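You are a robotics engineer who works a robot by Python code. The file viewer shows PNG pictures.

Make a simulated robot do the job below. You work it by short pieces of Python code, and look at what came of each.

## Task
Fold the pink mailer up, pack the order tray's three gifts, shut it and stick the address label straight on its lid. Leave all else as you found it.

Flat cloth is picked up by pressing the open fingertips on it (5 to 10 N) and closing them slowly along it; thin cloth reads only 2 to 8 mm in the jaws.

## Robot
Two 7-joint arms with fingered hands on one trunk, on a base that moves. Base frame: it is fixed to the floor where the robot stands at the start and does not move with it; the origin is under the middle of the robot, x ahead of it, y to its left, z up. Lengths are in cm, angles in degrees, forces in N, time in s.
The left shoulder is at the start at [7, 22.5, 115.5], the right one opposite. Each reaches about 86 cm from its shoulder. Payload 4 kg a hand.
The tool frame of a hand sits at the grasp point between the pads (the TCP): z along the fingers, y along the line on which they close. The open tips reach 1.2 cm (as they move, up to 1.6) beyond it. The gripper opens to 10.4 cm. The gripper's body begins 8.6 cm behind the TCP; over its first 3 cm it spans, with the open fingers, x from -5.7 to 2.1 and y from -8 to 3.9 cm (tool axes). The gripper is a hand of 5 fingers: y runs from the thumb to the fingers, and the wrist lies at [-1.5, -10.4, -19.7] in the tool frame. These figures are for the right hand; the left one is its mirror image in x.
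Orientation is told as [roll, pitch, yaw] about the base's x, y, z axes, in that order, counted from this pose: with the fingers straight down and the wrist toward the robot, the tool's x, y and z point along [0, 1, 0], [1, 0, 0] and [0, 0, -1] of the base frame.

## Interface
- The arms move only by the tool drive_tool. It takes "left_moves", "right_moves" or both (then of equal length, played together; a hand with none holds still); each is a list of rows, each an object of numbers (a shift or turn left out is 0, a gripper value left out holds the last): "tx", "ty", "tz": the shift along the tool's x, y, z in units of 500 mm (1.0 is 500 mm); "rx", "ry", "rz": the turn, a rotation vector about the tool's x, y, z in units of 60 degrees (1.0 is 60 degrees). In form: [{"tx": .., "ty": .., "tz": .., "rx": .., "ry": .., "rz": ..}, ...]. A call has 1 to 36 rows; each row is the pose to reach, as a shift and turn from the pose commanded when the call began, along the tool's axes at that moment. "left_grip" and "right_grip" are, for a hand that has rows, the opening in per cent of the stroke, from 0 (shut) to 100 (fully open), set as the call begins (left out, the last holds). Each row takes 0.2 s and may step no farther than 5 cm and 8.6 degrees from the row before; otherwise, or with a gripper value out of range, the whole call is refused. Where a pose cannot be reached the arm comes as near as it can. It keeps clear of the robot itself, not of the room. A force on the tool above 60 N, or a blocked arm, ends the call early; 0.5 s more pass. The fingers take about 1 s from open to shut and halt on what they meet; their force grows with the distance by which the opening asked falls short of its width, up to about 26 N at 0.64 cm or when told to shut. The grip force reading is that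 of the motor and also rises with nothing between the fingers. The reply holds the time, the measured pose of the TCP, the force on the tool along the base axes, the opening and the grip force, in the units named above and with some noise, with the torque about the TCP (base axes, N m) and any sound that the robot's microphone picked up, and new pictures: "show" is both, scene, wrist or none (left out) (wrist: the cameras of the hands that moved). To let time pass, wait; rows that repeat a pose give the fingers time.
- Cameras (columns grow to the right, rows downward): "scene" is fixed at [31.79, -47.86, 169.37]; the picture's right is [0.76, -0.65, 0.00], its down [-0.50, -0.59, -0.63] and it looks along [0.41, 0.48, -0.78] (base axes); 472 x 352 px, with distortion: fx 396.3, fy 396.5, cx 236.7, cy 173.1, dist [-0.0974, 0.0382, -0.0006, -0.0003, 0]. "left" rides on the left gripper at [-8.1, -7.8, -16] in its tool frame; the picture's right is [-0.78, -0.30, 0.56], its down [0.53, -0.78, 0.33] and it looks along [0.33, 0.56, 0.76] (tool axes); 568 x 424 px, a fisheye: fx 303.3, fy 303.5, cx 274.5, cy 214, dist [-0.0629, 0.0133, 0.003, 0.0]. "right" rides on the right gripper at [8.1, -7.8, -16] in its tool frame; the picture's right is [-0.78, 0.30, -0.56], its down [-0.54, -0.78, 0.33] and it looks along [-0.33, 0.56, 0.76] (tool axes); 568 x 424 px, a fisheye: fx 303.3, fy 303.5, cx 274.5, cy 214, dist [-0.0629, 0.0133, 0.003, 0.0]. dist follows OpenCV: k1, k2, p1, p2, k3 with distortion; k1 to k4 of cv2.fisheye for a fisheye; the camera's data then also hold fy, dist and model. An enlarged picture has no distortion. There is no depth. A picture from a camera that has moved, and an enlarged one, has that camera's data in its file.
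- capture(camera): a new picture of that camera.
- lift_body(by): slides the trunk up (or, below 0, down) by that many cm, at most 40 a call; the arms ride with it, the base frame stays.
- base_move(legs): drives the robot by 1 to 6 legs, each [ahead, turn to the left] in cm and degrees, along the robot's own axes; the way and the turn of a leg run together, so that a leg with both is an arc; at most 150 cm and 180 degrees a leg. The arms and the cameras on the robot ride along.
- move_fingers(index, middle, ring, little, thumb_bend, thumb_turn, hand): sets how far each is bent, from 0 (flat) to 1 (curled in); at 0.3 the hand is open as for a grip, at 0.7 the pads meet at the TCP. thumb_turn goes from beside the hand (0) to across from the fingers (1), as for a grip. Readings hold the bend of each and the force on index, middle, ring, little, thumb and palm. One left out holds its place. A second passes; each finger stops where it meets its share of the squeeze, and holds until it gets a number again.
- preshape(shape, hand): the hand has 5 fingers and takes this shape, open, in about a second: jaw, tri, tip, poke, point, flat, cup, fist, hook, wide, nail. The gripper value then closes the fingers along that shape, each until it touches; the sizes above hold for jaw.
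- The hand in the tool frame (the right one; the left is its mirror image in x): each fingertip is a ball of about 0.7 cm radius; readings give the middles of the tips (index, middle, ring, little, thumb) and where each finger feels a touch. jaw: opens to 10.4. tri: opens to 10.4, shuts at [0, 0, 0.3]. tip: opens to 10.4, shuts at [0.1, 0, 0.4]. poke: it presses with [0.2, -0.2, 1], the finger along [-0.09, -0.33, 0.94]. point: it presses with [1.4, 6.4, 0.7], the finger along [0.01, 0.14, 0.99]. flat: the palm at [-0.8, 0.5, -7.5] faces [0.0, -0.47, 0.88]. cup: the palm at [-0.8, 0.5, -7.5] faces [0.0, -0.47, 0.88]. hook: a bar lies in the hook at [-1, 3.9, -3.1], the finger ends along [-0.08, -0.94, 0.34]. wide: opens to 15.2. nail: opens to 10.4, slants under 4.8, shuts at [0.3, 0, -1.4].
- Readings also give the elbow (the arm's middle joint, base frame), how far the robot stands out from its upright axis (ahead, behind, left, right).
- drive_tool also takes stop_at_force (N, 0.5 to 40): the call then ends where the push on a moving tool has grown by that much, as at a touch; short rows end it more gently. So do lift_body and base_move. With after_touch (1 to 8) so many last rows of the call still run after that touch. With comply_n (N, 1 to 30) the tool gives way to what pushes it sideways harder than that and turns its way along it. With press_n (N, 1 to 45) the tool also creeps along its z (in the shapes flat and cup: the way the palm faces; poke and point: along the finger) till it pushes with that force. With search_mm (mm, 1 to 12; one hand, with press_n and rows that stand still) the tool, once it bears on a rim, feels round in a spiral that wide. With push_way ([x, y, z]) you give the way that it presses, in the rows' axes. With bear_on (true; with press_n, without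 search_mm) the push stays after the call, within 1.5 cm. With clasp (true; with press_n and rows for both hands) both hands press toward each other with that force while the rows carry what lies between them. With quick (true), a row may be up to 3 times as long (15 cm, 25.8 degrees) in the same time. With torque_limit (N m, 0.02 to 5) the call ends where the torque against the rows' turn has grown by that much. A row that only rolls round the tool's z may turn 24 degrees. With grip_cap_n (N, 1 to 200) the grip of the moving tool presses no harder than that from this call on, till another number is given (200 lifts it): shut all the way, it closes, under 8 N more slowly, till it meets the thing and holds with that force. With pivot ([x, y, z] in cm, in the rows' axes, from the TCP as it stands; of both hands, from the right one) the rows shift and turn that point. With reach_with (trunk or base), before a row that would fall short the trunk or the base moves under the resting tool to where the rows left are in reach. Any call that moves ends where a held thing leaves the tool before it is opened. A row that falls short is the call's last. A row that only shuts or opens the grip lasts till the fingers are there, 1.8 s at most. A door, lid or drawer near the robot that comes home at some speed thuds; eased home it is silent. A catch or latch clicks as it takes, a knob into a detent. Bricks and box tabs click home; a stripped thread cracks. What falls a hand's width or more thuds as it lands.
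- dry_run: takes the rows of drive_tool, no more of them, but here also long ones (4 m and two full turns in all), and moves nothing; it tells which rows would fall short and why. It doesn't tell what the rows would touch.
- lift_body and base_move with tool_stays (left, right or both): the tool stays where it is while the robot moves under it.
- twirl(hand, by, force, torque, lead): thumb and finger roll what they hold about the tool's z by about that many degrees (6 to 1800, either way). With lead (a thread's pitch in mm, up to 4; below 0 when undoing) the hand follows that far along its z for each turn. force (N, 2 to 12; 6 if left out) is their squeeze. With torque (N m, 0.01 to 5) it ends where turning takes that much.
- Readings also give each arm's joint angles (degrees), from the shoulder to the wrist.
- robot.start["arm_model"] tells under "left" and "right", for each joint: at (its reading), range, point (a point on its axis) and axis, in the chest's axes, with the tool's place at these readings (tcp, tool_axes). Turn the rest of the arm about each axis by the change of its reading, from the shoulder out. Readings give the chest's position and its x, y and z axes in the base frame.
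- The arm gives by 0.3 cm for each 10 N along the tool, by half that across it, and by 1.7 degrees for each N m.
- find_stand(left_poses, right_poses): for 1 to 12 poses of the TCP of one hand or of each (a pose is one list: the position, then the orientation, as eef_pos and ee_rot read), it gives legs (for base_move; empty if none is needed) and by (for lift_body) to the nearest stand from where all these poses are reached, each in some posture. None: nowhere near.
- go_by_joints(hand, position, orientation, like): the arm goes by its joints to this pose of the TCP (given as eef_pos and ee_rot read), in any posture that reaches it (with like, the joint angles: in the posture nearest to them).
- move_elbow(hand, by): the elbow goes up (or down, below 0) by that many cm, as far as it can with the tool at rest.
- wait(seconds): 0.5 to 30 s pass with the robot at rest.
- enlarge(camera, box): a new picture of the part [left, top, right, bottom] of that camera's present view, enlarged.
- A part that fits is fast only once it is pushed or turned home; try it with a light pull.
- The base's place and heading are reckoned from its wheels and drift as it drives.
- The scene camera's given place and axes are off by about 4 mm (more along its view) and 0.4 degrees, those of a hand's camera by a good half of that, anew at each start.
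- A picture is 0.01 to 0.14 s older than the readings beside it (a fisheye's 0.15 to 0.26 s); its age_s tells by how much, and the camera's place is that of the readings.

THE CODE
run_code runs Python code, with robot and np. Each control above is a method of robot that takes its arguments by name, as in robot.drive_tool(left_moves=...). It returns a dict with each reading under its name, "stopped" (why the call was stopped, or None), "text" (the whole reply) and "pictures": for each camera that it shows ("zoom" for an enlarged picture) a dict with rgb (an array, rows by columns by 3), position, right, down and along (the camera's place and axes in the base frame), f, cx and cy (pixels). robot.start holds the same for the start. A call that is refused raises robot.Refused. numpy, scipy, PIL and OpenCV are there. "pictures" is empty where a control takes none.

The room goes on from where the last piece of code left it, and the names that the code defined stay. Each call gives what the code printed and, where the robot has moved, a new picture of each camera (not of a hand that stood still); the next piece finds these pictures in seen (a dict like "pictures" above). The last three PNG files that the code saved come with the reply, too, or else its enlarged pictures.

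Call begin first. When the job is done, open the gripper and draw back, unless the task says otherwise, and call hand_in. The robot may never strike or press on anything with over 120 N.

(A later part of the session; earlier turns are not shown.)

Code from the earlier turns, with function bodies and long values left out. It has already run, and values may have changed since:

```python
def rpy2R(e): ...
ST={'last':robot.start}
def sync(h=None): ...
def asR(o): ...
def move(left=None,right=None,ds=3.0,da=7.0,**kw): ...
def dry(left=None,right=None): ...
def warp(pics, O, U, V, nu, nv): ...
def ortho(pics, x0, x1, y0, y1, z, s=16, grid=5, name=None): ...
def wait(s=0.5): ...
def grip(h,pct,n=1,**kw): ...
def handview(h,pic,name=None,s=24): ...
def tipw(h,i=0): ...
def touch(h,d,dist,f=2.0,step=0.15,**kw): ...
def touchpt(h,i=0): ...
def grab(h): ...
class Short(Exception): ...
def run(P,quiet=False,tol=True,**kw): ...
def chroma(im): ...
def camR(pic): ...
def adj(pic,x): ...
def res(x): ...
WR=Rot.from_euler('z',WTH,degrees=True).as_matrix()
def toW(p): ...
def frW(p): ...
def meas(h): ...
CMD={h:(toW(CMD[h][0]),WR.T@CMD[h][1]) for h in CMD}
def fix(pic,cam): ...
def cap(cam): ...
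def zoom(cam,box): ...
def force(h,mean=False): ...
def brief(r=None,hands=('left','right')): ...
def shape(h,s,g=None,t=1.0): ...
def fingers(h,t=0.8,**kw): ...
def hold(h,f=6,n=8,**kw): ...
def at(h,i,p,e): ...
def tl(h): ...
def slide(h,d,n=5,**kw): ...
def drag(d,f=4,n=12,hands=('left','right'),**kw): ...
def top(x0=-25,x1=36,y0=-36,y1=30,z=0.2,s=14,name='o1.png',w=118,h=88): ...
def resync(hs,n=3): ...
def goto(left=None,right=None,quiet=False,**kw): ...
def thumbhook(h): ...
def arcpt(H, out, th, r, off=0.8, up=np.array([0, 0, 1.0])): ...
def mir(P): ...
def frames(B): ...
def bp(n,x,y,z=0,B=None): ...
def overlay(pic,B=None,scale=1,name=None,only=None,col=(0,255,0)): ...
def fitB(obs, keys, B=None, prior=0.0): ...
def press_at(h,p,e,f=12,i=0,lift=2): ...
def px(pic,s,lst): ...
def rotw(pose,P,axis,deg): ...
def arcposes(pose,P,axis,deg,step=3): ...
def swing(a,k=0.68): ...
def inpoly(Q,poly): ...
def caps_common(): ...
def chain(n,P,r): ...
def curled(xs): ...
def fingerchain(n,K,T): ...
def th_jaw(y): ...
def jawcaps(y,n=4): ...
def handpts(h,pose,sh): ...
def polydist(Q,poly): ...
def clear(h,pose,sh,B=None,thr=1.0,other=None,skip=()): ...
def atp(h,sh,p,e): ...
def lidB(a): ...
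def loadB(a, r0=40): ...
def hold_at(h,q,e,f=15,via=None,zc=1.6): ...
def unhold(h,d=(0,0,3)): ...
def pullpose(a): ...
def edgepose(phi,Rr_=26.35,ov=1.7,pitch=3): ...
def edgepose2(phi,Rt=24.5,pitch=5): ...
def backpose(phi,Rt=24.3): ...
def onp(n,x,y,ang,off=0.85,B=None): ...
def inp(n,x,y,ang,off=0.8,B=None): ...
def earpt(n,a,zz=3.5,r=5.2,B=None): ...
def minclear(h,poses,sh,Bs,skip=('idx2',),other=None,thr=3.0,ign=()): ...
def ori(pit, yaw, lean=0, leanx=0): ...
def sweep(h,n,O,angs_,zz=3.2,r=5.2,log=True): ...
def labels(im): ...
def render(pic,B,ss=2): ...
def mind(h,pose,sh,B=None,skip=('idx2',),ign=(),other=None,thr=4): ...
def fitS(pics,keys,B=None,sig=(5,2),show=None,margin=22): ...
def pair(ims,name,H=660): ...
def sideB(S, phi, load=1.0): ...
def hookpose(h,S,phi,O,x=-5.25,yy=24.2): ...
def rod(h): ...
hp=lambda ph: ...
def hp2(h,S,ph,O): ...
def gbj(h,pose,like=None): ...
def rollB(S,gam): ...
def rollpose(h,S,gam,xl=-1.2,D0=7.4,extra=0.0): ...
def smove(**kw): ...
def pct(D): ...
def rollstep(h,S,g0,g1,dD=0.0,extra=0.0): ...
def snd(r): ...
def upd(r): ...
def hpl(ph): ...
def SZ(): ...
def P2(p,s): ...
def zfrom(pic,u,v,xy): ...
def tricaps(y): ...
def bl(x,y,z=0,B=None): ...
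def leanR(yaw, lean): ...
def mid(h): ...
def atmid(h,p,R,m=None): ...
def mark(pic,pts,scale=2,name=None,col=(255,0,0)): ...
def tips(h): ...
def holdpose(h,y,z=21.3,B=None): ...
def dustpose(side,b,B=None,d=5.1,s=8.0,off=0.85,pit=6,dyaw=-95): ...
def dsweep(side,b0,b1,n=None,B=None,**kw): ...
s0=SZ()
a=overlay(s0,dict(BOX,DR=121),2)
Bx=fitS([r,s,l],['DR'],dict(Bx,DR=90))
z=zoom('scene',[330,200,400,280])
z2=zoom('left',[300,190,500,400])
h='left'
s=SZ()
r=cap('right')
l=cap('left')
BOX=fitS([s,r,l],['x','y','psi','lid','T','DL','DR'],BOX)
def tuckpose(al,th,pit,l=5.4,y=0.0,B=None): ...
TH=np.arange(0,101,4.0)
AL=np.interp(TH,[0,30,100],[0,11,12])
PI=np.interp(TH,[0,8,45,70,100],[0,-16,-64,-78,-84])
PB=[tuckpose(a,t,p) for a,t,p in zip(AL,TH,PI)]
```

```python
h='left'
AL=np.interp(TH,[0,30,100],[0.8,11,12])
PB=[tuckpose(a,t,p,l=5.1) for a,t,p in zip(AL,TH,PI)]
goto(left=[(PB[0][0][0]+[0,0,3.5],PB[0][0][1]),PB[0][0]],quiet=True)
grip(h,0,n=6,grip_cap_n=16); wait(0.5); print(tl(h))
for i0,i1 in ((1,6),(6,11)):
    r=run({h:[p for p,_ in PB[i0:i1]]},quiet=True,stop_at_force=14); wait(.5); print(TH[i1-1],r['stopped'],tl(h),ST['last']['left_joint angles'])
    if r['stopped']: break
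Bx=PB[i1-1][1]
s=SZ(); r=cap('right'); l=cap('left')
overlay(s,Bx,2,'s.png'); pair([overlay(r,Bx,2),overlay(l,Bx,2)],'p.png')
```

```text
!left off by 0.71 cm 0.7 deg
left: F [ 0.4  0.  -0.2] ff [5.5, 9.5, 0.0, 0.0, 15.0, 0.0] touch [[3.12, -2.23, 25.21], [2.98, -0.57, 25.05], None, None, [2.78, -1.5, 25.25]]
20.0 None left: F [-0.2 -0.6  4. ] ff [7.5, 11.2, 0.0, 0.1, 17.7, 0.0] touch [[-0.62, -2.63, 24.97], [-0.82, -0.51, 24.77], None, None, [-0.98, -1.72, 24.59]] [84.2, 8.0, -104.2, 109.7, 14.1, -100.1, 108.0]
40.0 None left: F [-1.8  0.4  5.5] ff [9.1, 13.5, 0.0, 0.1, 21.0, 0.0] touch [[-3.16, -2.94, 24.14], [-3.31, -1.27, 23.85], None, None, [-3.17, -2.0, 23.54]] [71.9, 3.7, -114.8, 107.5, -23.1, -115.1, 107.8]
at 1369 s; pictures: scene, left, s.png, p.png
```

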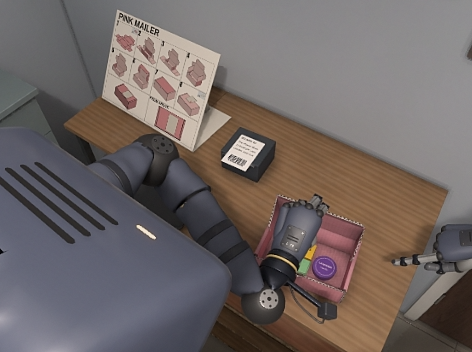

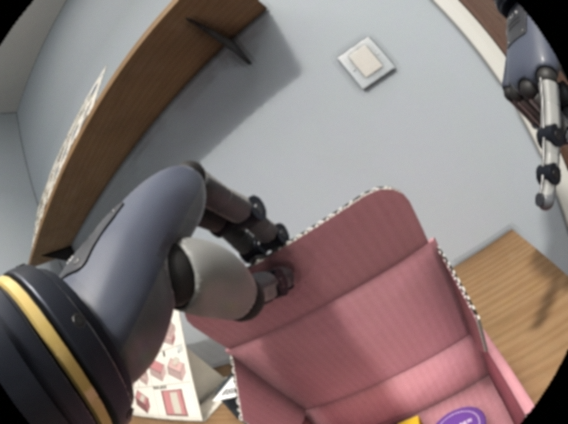

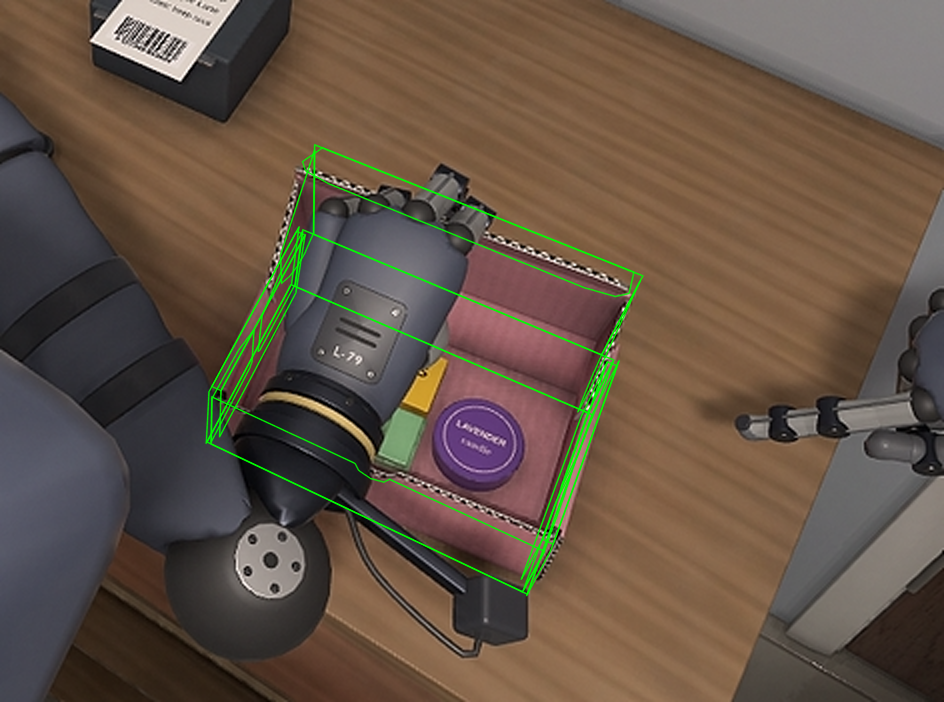

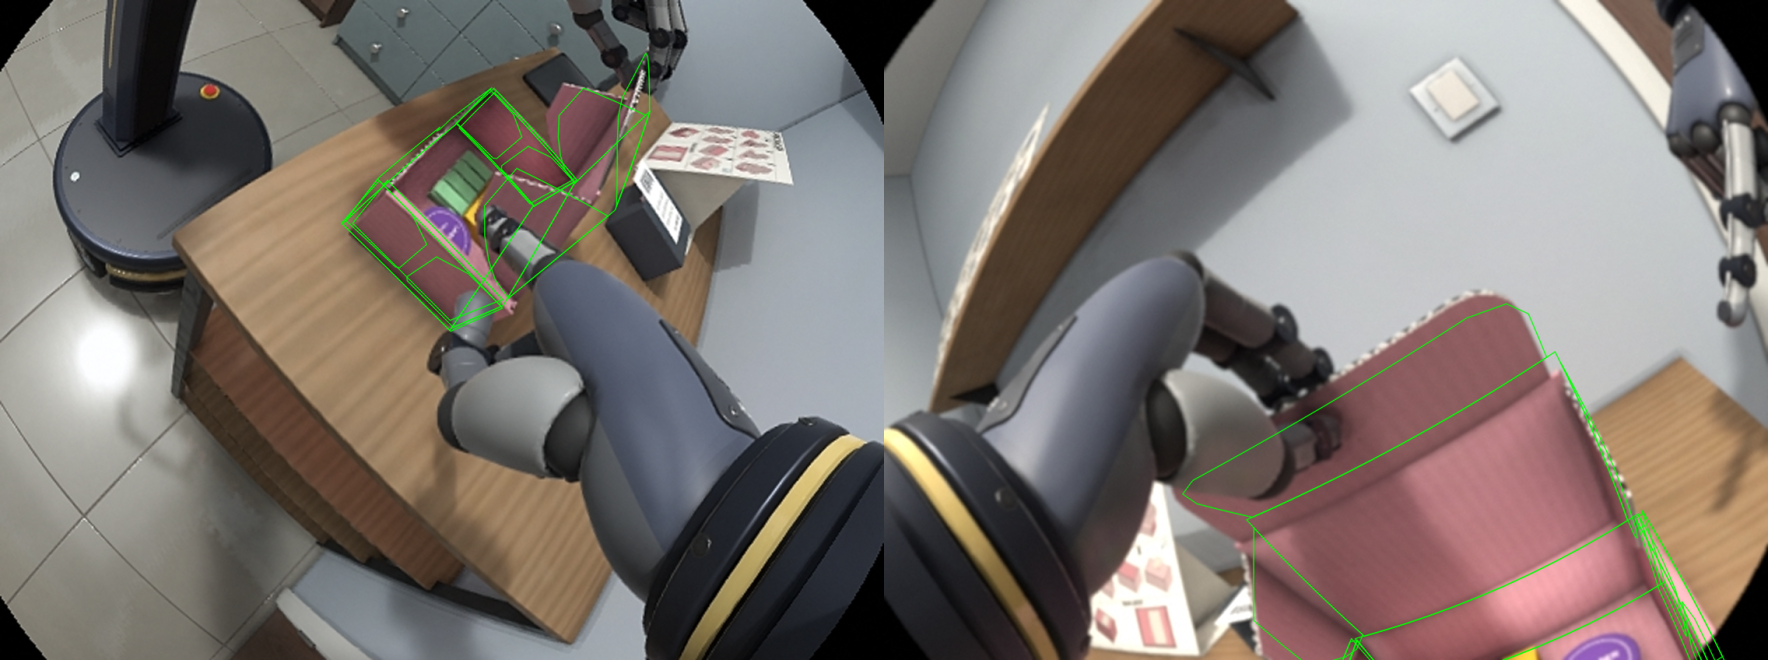

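```python
Bx=fitS([s,r,l],['x','y','psi','lid','T'],dict(BOX,x=BOX['x']+0.8,lid=22,T=18))
overlay(s,Bx,2,'s.png'); pair([overlay(r,Bx,2),overlay(l,Bx,2)],'p.png')
print([j['range'] for j in robot.start['arm_model']['left']['joints']] if 'joints' in robot.start['arm_model']['left'] else robot.start['arm_model']['left'])
def inB(p,n,B): R,t=frames(B)[n]; return (np.array(p)-t)@R
print([np.round(inB(tipw('left',i),'T',Bx),2) for i in (0,1,4)])
```

```text
{'x': -3.07, 'y': -2.07, 'psi': 9.3, 'lid': 21.57, 'T': 10.09} cost 5.5
{'at': [48.94, 10.76, -17.66, 104.87, 14.86, -112.57, 21.34], 'range': [[-66.0, 170.0], [-23.0, 147.0], [-147.0, 147.0], [2.0, 144.0], [-164.0, 164.0], [-115.0, 115.0], [-172.0, 172.0]], 'point': [[6.98, 15.51, 0.01], [6.98, 22.51, 0.01], [14.31, 24.36, -6.38], [32.76, 28.07, -19.92], [39.06, 24.95, -12.65], [48.68, 17.87, 4.73], [51.99, 17.87, 0.33]], 'axis': [[0.0, -1.0, 0.0001], [0.6567, 0.0001, 0.7541], [-0.7409, -0.1866, 0.6452], [-0.065, -0.9362, -0.3455], [-0.4561, 0.3358, -0.8241], [-0.2904, -0.9315, -0.2189], [-0.6017, -0.0001, 0.7987]], 'slides': [False, False, False, False, False, False, False], 'tcp': [59.12, 16.37, -15.0], 'tool_axes': [[-0.0002, 1.0, -0.0001], [1.0, 0.0002, -0.0002], [-0.0002, -0.0001, -1.0]]}
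[array([32.04, -0.78, -1.07]), array([31.82,  0.82, -0.92]), array([31.48,  0.07,  0.27])]
at 1369 s; pictures: s.png, p.png
```

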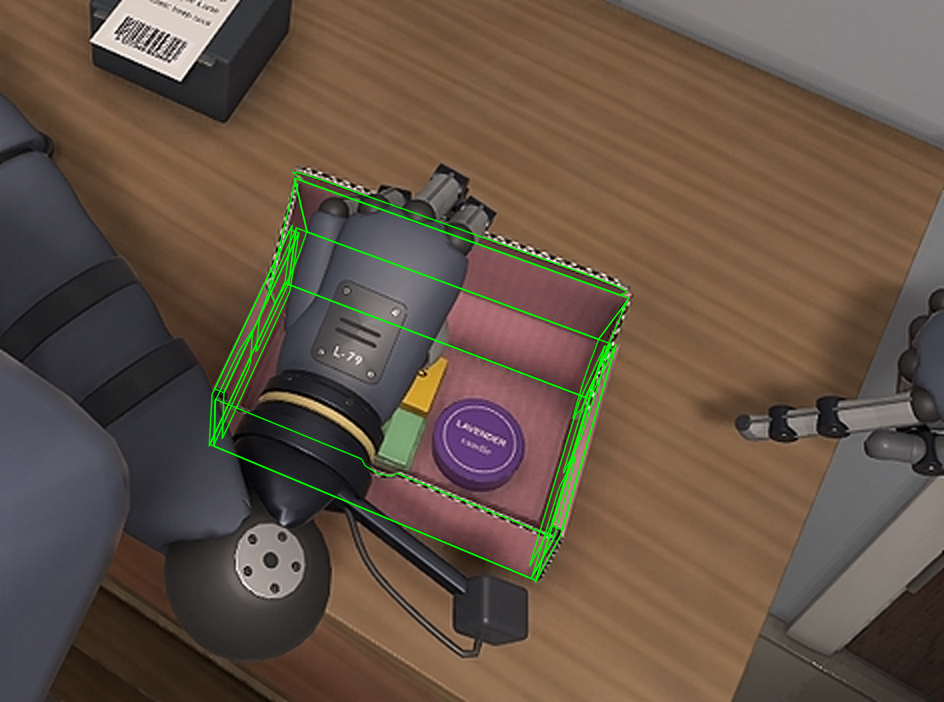

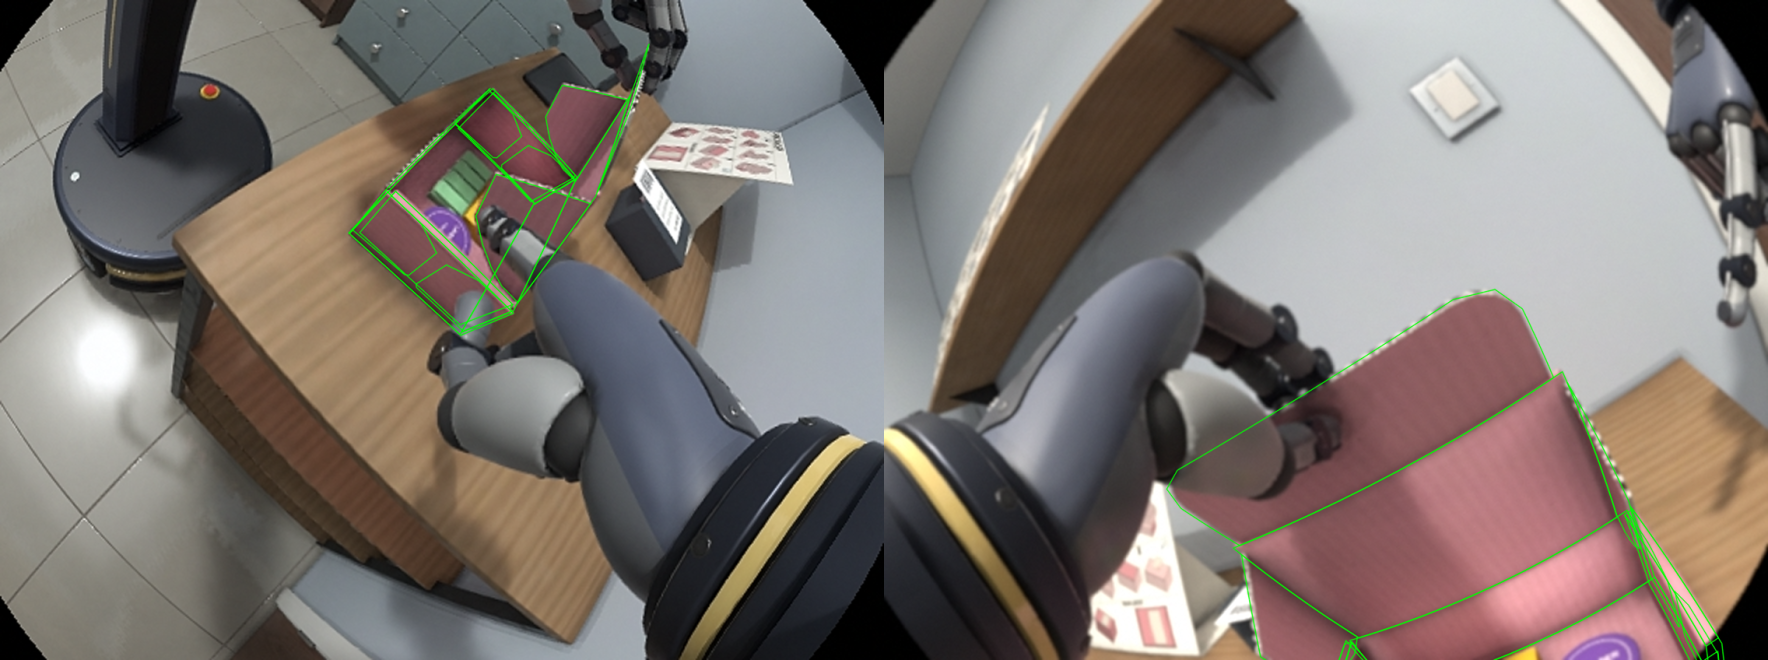

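```python
h='left'
BOX.update(x=Bx['x'],y=Bx['y'],psi=Bx['psi'])
yy=0.05
def tp(a,t,p): return tuckpose(a,t,p,l=4.9,y=yy)[0]
print(CMD[h][0],tp(21.6,10,-58)[0])
r=move(left=[tp(19,12,-55),tp(12,12,-48),tp(5,14,-42)],ds=0.8,da=4,stop_at_force=14,quiet=True); wait(.5); print(r['stopped'],tl(h))
r=move(left=[tp(1,25,-46),tp(-1,35,-50),tp(-1,45,-55),tp(0,55,-60)],ds=0.4,da=3,stop_at_force=16,quiet=True); wait(.5); print(r['stopped'],tl(h),ST['last']['left_joint angles'])
s=SZ(); r=cap('right'); l=cap('left')
Bx=fitS([s,r,l],['x','y','psi','lid','T'],dict(BOX,lid=4,T=42))
overlay(s,Bx,2,'s.png'); pair([overlay(r,Bx,2),overlay(l,Bx,2)],'p.png')
print([np.round(inB(tipw('left',i),'T',Bx),2) for i in (0,1,4)])
```

```text
[-3.41 -2.23 23.4 ] [-3.81 -2.14 23.71]
None left: F [-0.6  0.6  2.4] ff [9.1, 9.9, 0.0, 0.0, 18.9, 0.1] touch [[1.35, -2.13, 25.25], [1.02, -0.36, 25.06], None, None, [1.01, -1.29, 24.72]]
None left: F [-2.3 -0.7 10.4] ff [9.1, 12.2, 0.0, 0.0, 16.6, 0.1] touch [[-0.06, -2.49, 23.9], [-0.34, -0.71, 23.89], None, None, [-0.34, -1.62, 23.5]] [59.1, 7.4, -101.2, 101.1, -38.8, -105.6, 96.2]
{'x': -1.66, 'y': -1.86, 'psi': 9.49, 'lid': 10.82, 'T': 26.27} cost 173.0
[array([31.75, -0.82, -0.3 ]), array([31.64,  0.86, -0.43]), array([31.32,  0.04,  0.79])]
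at 1375 s; pictures: scene, left, s.png, p.png
```

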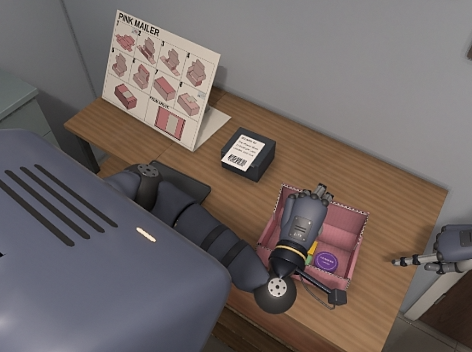

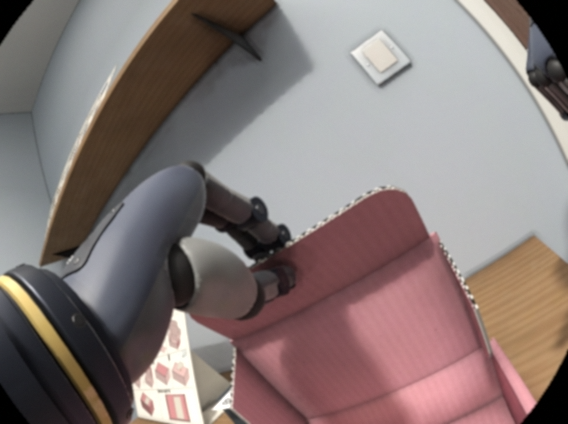

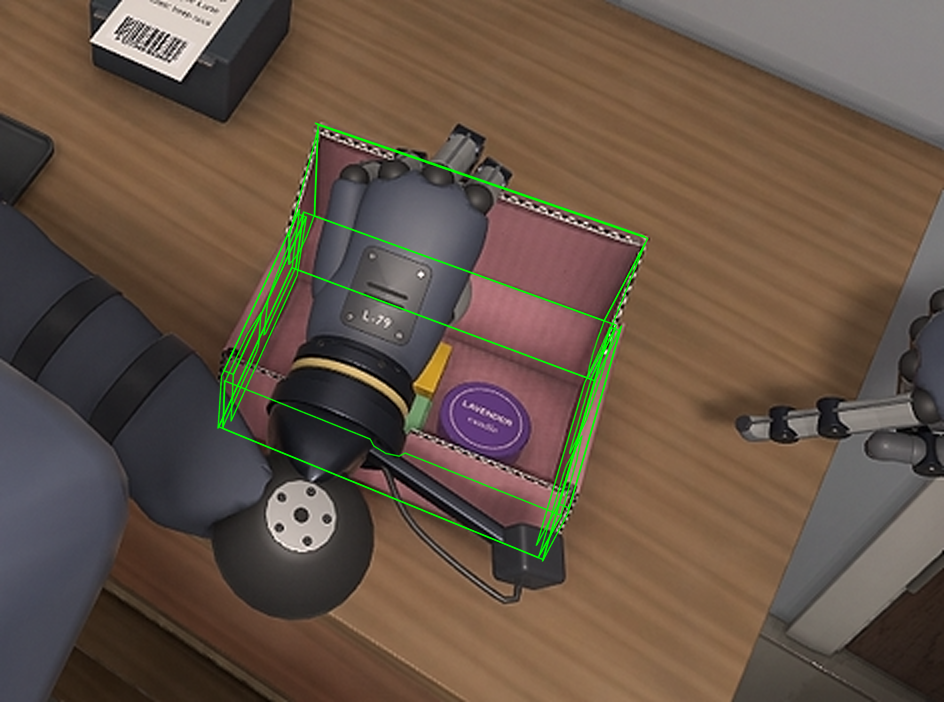

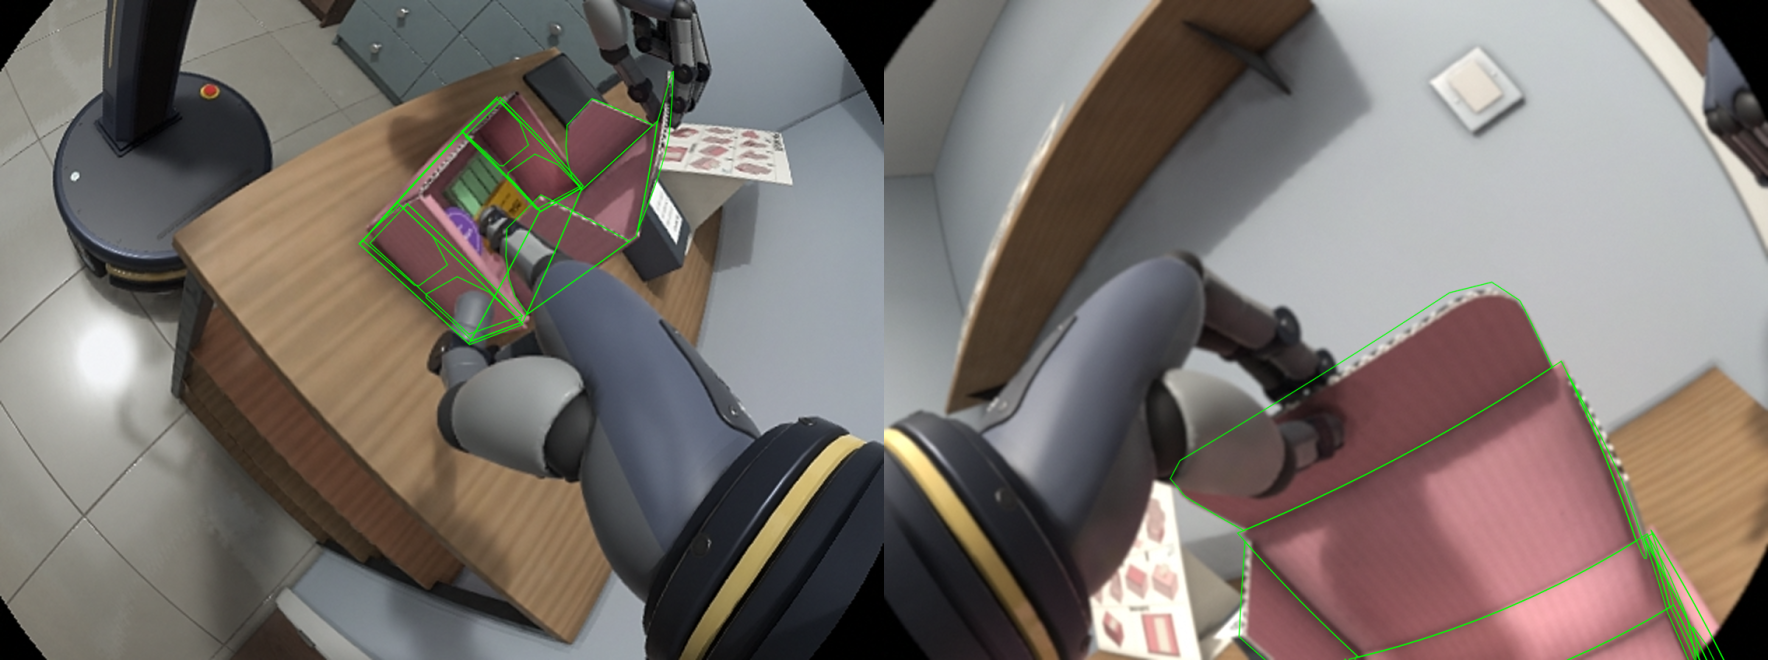

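```python
Bt=fitS([s,r,l],['x','y','psi','ry','z','lid','T'],dict(BOX,x=-2.3,y=-2.0,ry=10,z=1.15,lid=20,T=28))
overlay(s,Bt,2,'s.png'); pair([overlay(r,Bt,2),overlay(l,Bt,2)],'p.png')
print([np.round(inB(tipw('left',i),'T',Bt),2) for i in (0,1,4)])
for n,x in (('base',6.7),('B',13.8),('lid',26.8),('T',31.6)): print(n,np.round(bp(n,x,0,0,Bt),2))
r_=wait(1.0); print(force('left',True),np.array(r_['left_torque'])@WR,meas('left')[0],CMD['left'][0])
```

```text
{'x': -2.26, 'y': -1.96, 'psi': 9.46, 'ry': 8.66, 'z': 1.06, 'lid': 20.96, 'T': 23.06} cost 29.1
[array([31.87, -0.82, -0.17]), array([31.76,  0.86, -0.3 ]), array([31.41,  0.04,  0.91])]
base [ 4.27 -0.87  0.15]
B [ 5.38 -0.69  7.16]
lid [ 2.76 -1.13 19.89]
T [ 0.06 -1.58 23.82]
[-2.39 -0.53  9.32] [ 0.   -0.02 -0.06] [-0.64 -1.53 23.79] [-0.53 -1.6  23.22]
at 1376 s; pictures: scene, s.png, p.png
```

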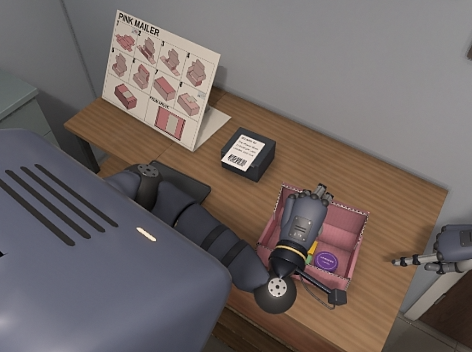

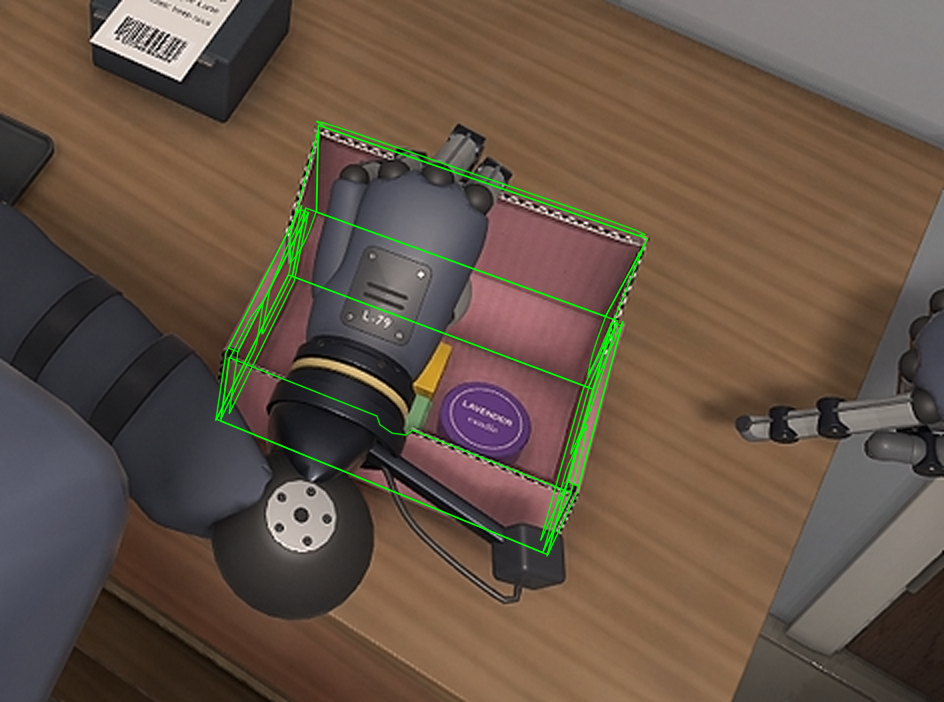

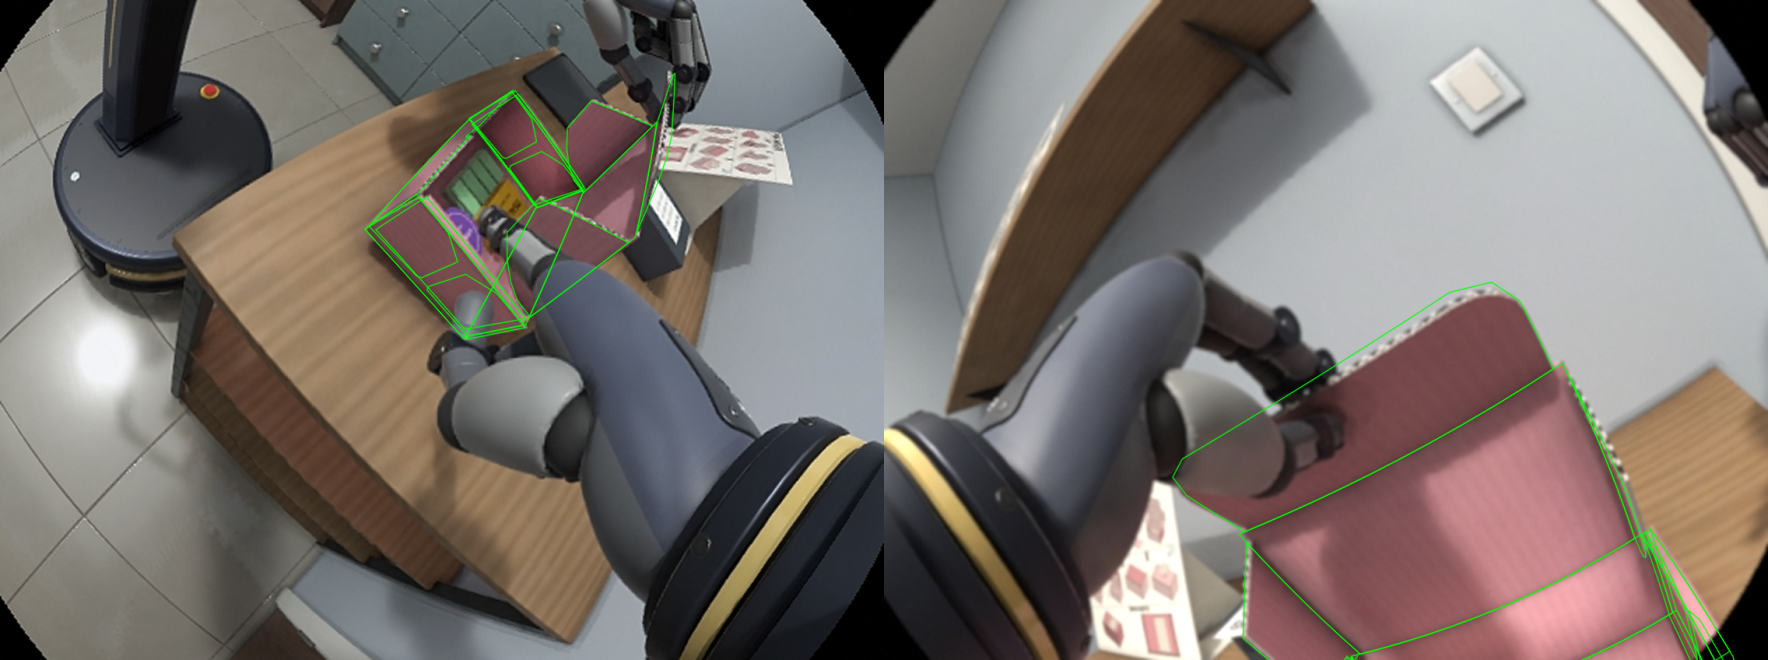

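```python
h='left'
slide(h,[-0.15,0,1.15],10); wait(.5); print(tl(h))
s=SZ(); r=cap('right'); l=cap('left')
Bt=fitS([s,r,l],['x','y','psi','lid','T'],dict(Bt,ry=0,z=0,x=-2.35,lid=12,T=14))
overlay(s,Bt,2,'s.png'); pair([overlay(r,Bt,2),overlay(l,Bt,2)],'p.png')
print([np.round(inB(tipw('left',i),'T',Bt),2) for i in (0,1,4)])
```

```text
left: F [-0.7 -0.6  0.4] ff [8.3, 11.3, 0.0, 0.0, 20.0, 0.0] touch [[-0.09, -2.35, 24.43], [-0.3, -0.71, 24.38], None, None, [-0.22, -1.45, 23.84]]
{'x': -2.39, 'y': -1.9, 'psi': 9.51, 'lid': 9.18, 'T': 25.51} cost 15.2
[array([31.91, -0.77, -0.83]), array([31.8 ,  0.94, -0.82]), array([31.5 ,  0.12,  0.46])]
at 1379 s; pictures: scene, left, s.png, p.png
```

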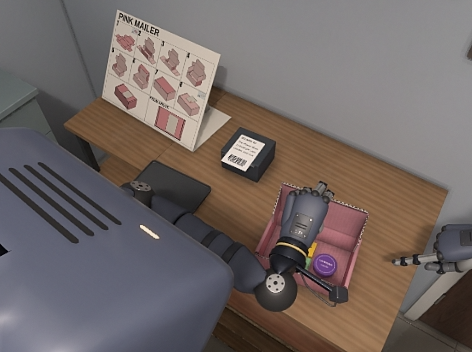

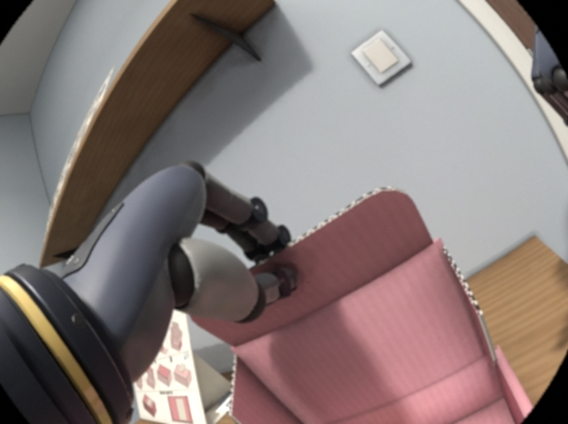

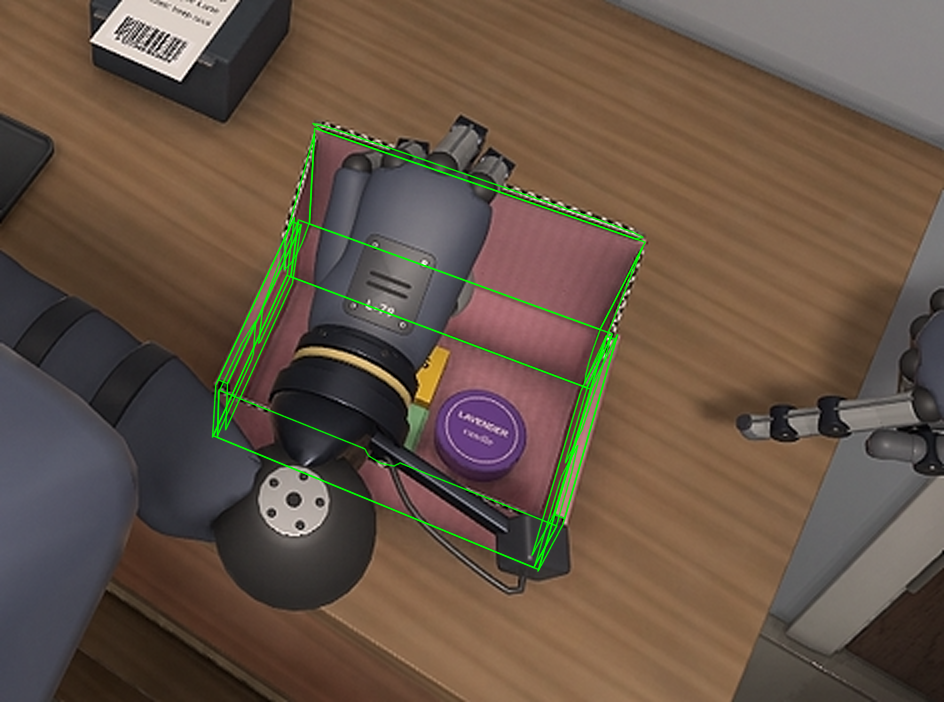

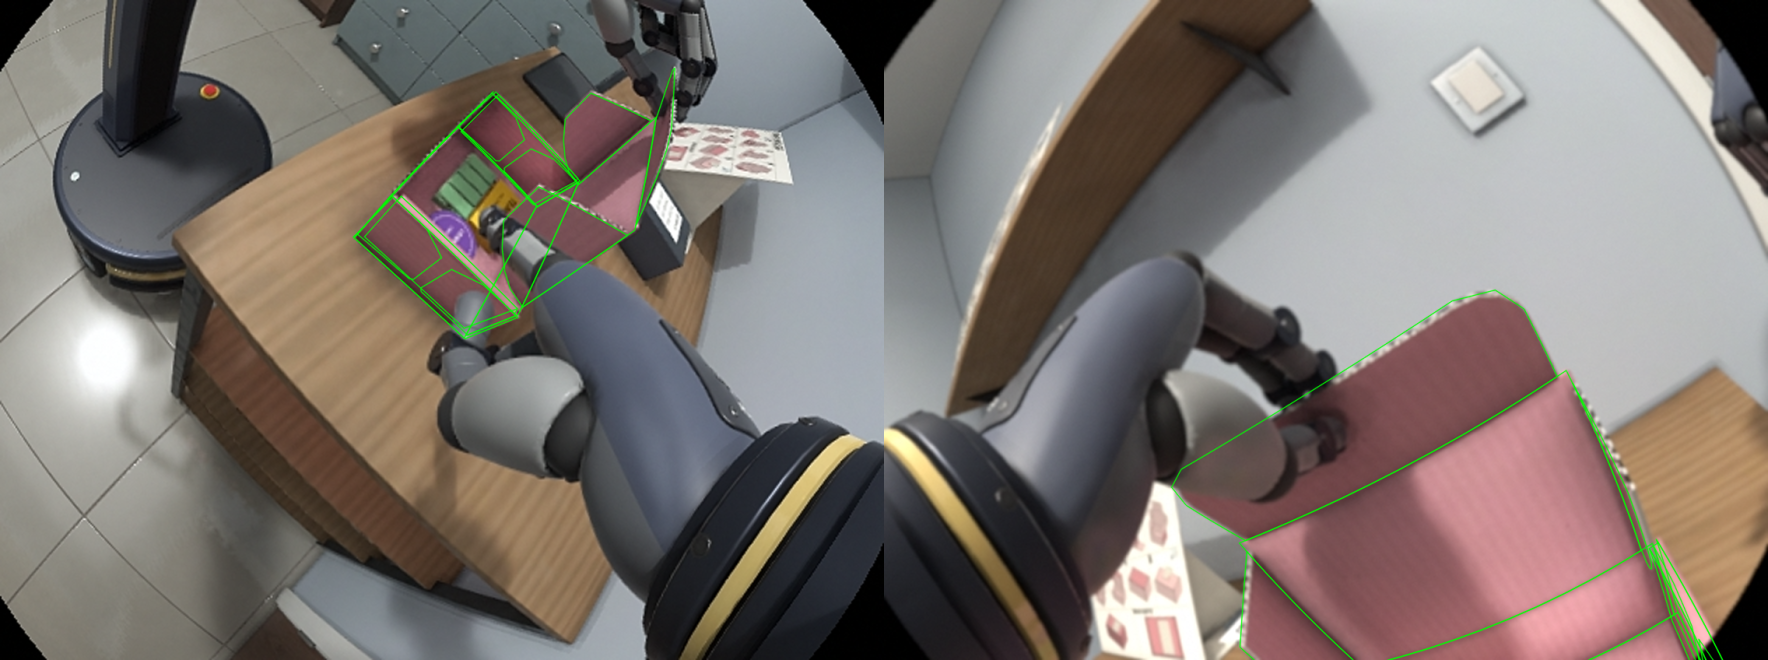

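```python
BOX.update(x=Bt['x'],y=Bt['y'],psi=Bt['psi'],lid=Bt['lid'],T=Bt['T'],ry=0,z=0)
h='right'; e=(0,-10,BOX['psi']+90)
q=bl(-4.3,-10.4,8.1)
pz=at(h,0,q,e); print(clear(h,pz,'rod',BOX,thr=1.5,other=('left',tp(8,95,-70),tricaps(.85))))
goto(right=[at(h,0,q+[0.5,-4,4],e),at(h,0,q+[0,0,1.0],e)],quiet=True)
r=touch(h,[0,0,-1],1.6,f=1.5,step=0.1,quiet=True); print(r['stopped'],np.round(inB(tipw(h,0),'base',BOX),2))
hold(h,10,quiet=True,push_way=list(map(float,CMD[h][1].T@np.array([0,0,-1.])))); print(tl(h),np.round(inB(tipw(h,0),'base',BOX),2))
s=SZ(); r=cap('right'); overlay(s,BOX,2,'s.png'); overlay(r,BOX,2,'r.png')
```

```text
{'idx2-FR': 0.3, 'idx1-R': 1.4, 'idx2-R': 0.1, 'idx1-Rs': 1.4, 'idx2-Rs': -0.0, 'idx2-Ri': 0.0}
  >> stopped in row 16 (right hand): the force on the tool changed by as much as was asked; the commanded pose now lies on the row's line, as far along as the tool got
stopped in row 16 (right hand): the force on the tool changed by as much as was asked; the commanded pose now lies on the row's line, as far along as the tool got [ -4.37 -10.43   7.79]
right: F [ 0.2 -0.4  4.3] ff [7.5, 0.1, 0.0, 0.0, 0.0, 0.1] touch [[-4.97, -12.73, 7.52], None, None, None, None] [ -4.38 -10.08   7.91]
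at 1388 s; pictures: scene, right, s.png, r.png
```

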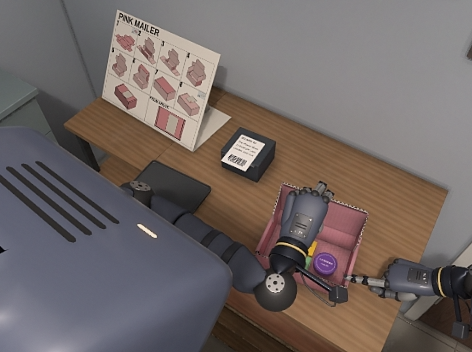

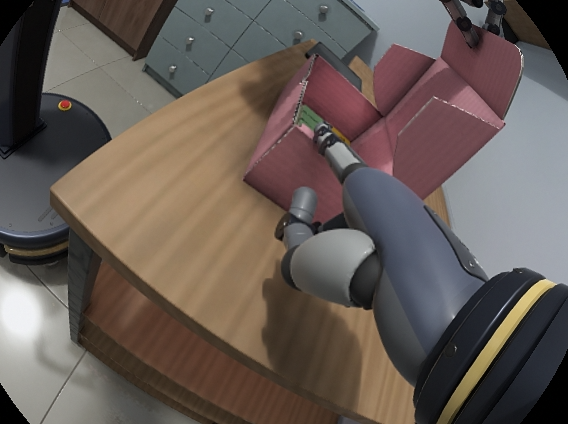

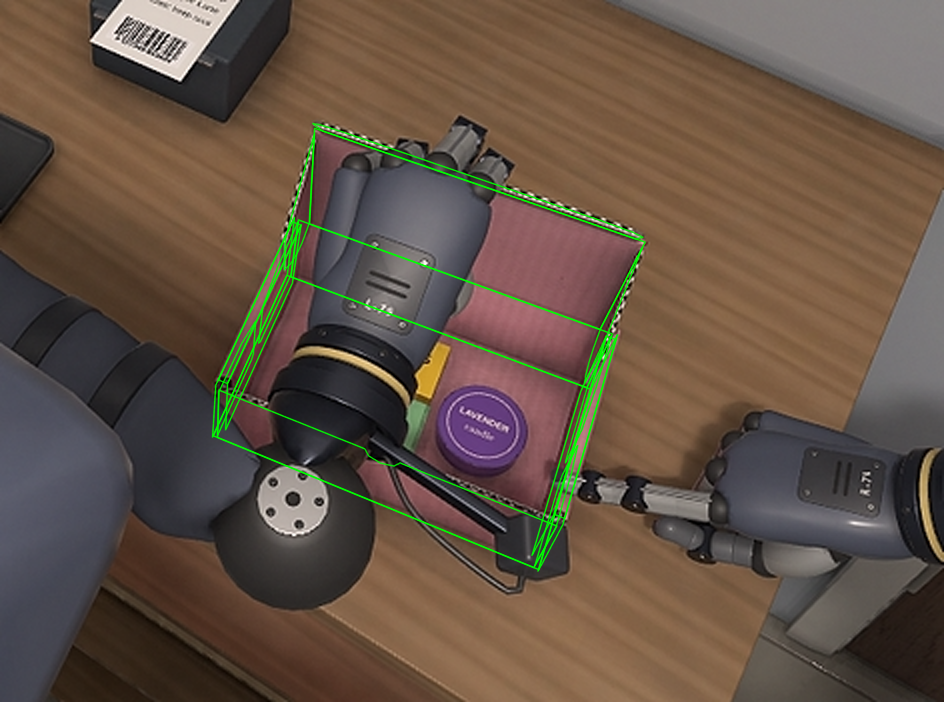

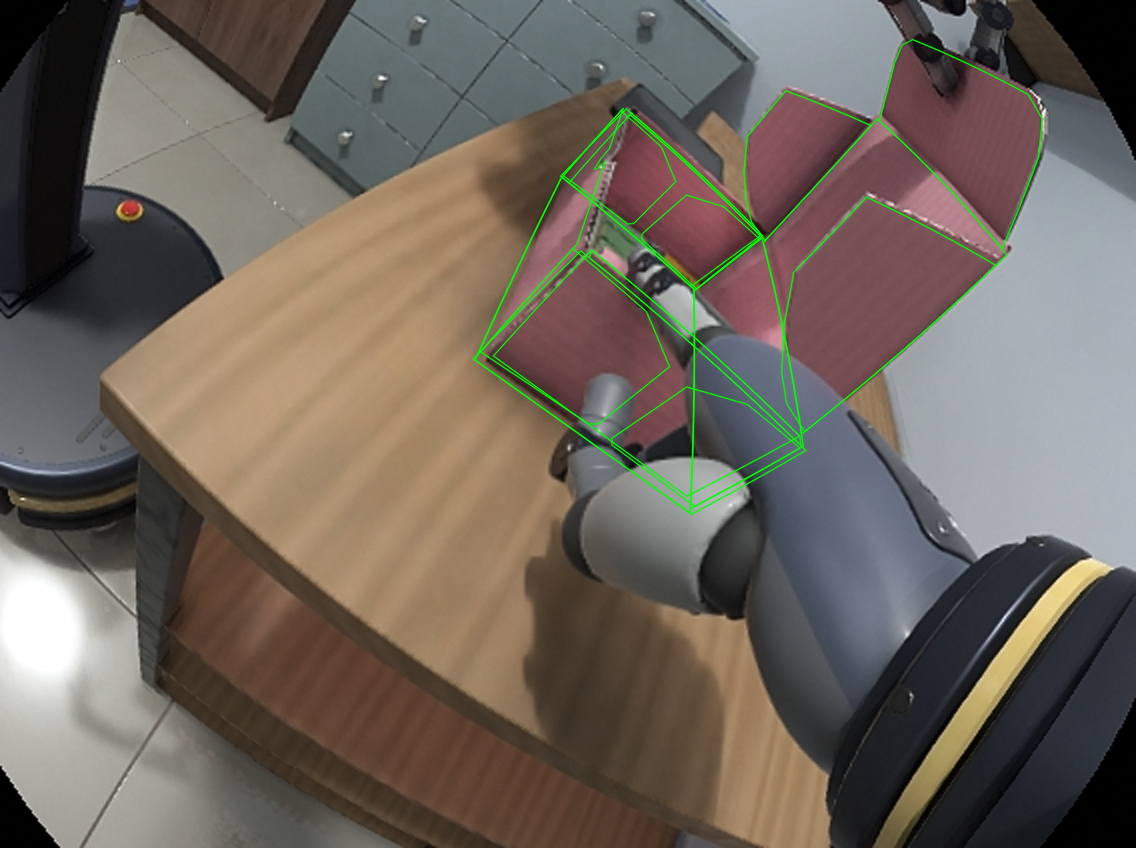

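```python
h='left'
s=SZ(); r=cap('right'); l=cap('left')
BOX=fitS([s,r,l],['x','y','psi','lid','T'],BOX)
m=(inB(tipw(h,0),'T',BOX)+inB(tipw(h,1),'T',BOX))/4+inB(tipw(h,4),'T',BOX)/2; print(m)
yy=m[1]; LL=m[0]-26.8
# tips' middle in the tool frame as it is now
mt=mid(h); print(mt)
def tp(a,t,p):
    B=dict(BOX,lid=a,T=t); R=rpy2R([0,p,BOX['psi']]); return (bp('T',26.8+LL,yy,0,B)-R@mt,R)
print(CMD[h][0],tp(BOX['lid'],BOX['T'],-60)[0])
r=move(left=[tp(6,35,-60),tp(3,50,-62),tp(3,60,-64),tp(3,70,-66)],ds=0.35,da=3,stop_at_force=16,quiet=True); wait(.5); print(r['stopped'],tl(h),ST['last']['left_joint angles'],tl('right'))
s=SZ(); r=cap('right'); l=cap('left')
Bx=fitS([s,r,l],['x','y','psi','lid','T'],dict(BOX,lid=5,T=62))
overlay(s,Bx,2,'s.png'); pair([overlay(r,Bx,2),overlay(l,Bx,2)],'p.png')
print([np.round(inB(tipw('left',i),'T',Bx),2) for i in (0,1,4)])
```

```text
{'x': -2.07, 'y': -1.76, 'psi': 9.39, 'lid': 11.68, 'T': 21.07} cost 75.9
[31.65  0.05 -0.21]
[-0.09 -0.06  0.35]
[-0.68 -1.6  24.37] [-0.74 -1.39 24.29]
None left: F [-2.4 -2.4  5.7] ff [7.3, 11.4, 0.1, 0.0, 14.4, 0.1] touch [[-0.57, -1.9, 22.25], [-0.7, -0.54, 22.25], None, None, [-0.82, -1.41, 22.02]] [46.8, 8.1, -93.7, 96.6, -56.0, -97.9, 92.5] right: F [0.8 1.5 8.6] ff [9.4, 0.1, 0.0, 0.1, 0.1, 0.0] touch [[-4.96, -12.62, 7.58], None, None, None, None]
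{'x': -2.05, 'y': -1.82, 'psi': 9.89, 'lid': 5.11, 'T': 59.1} cost 13.3
[array([31.58, -0.46, -0.44]), array([31.45,  1.04, -0.33]), array([31.61,  0.25,  0.8 ])]
at 1392 s; pictures: scene, left, s.png, p.png
```

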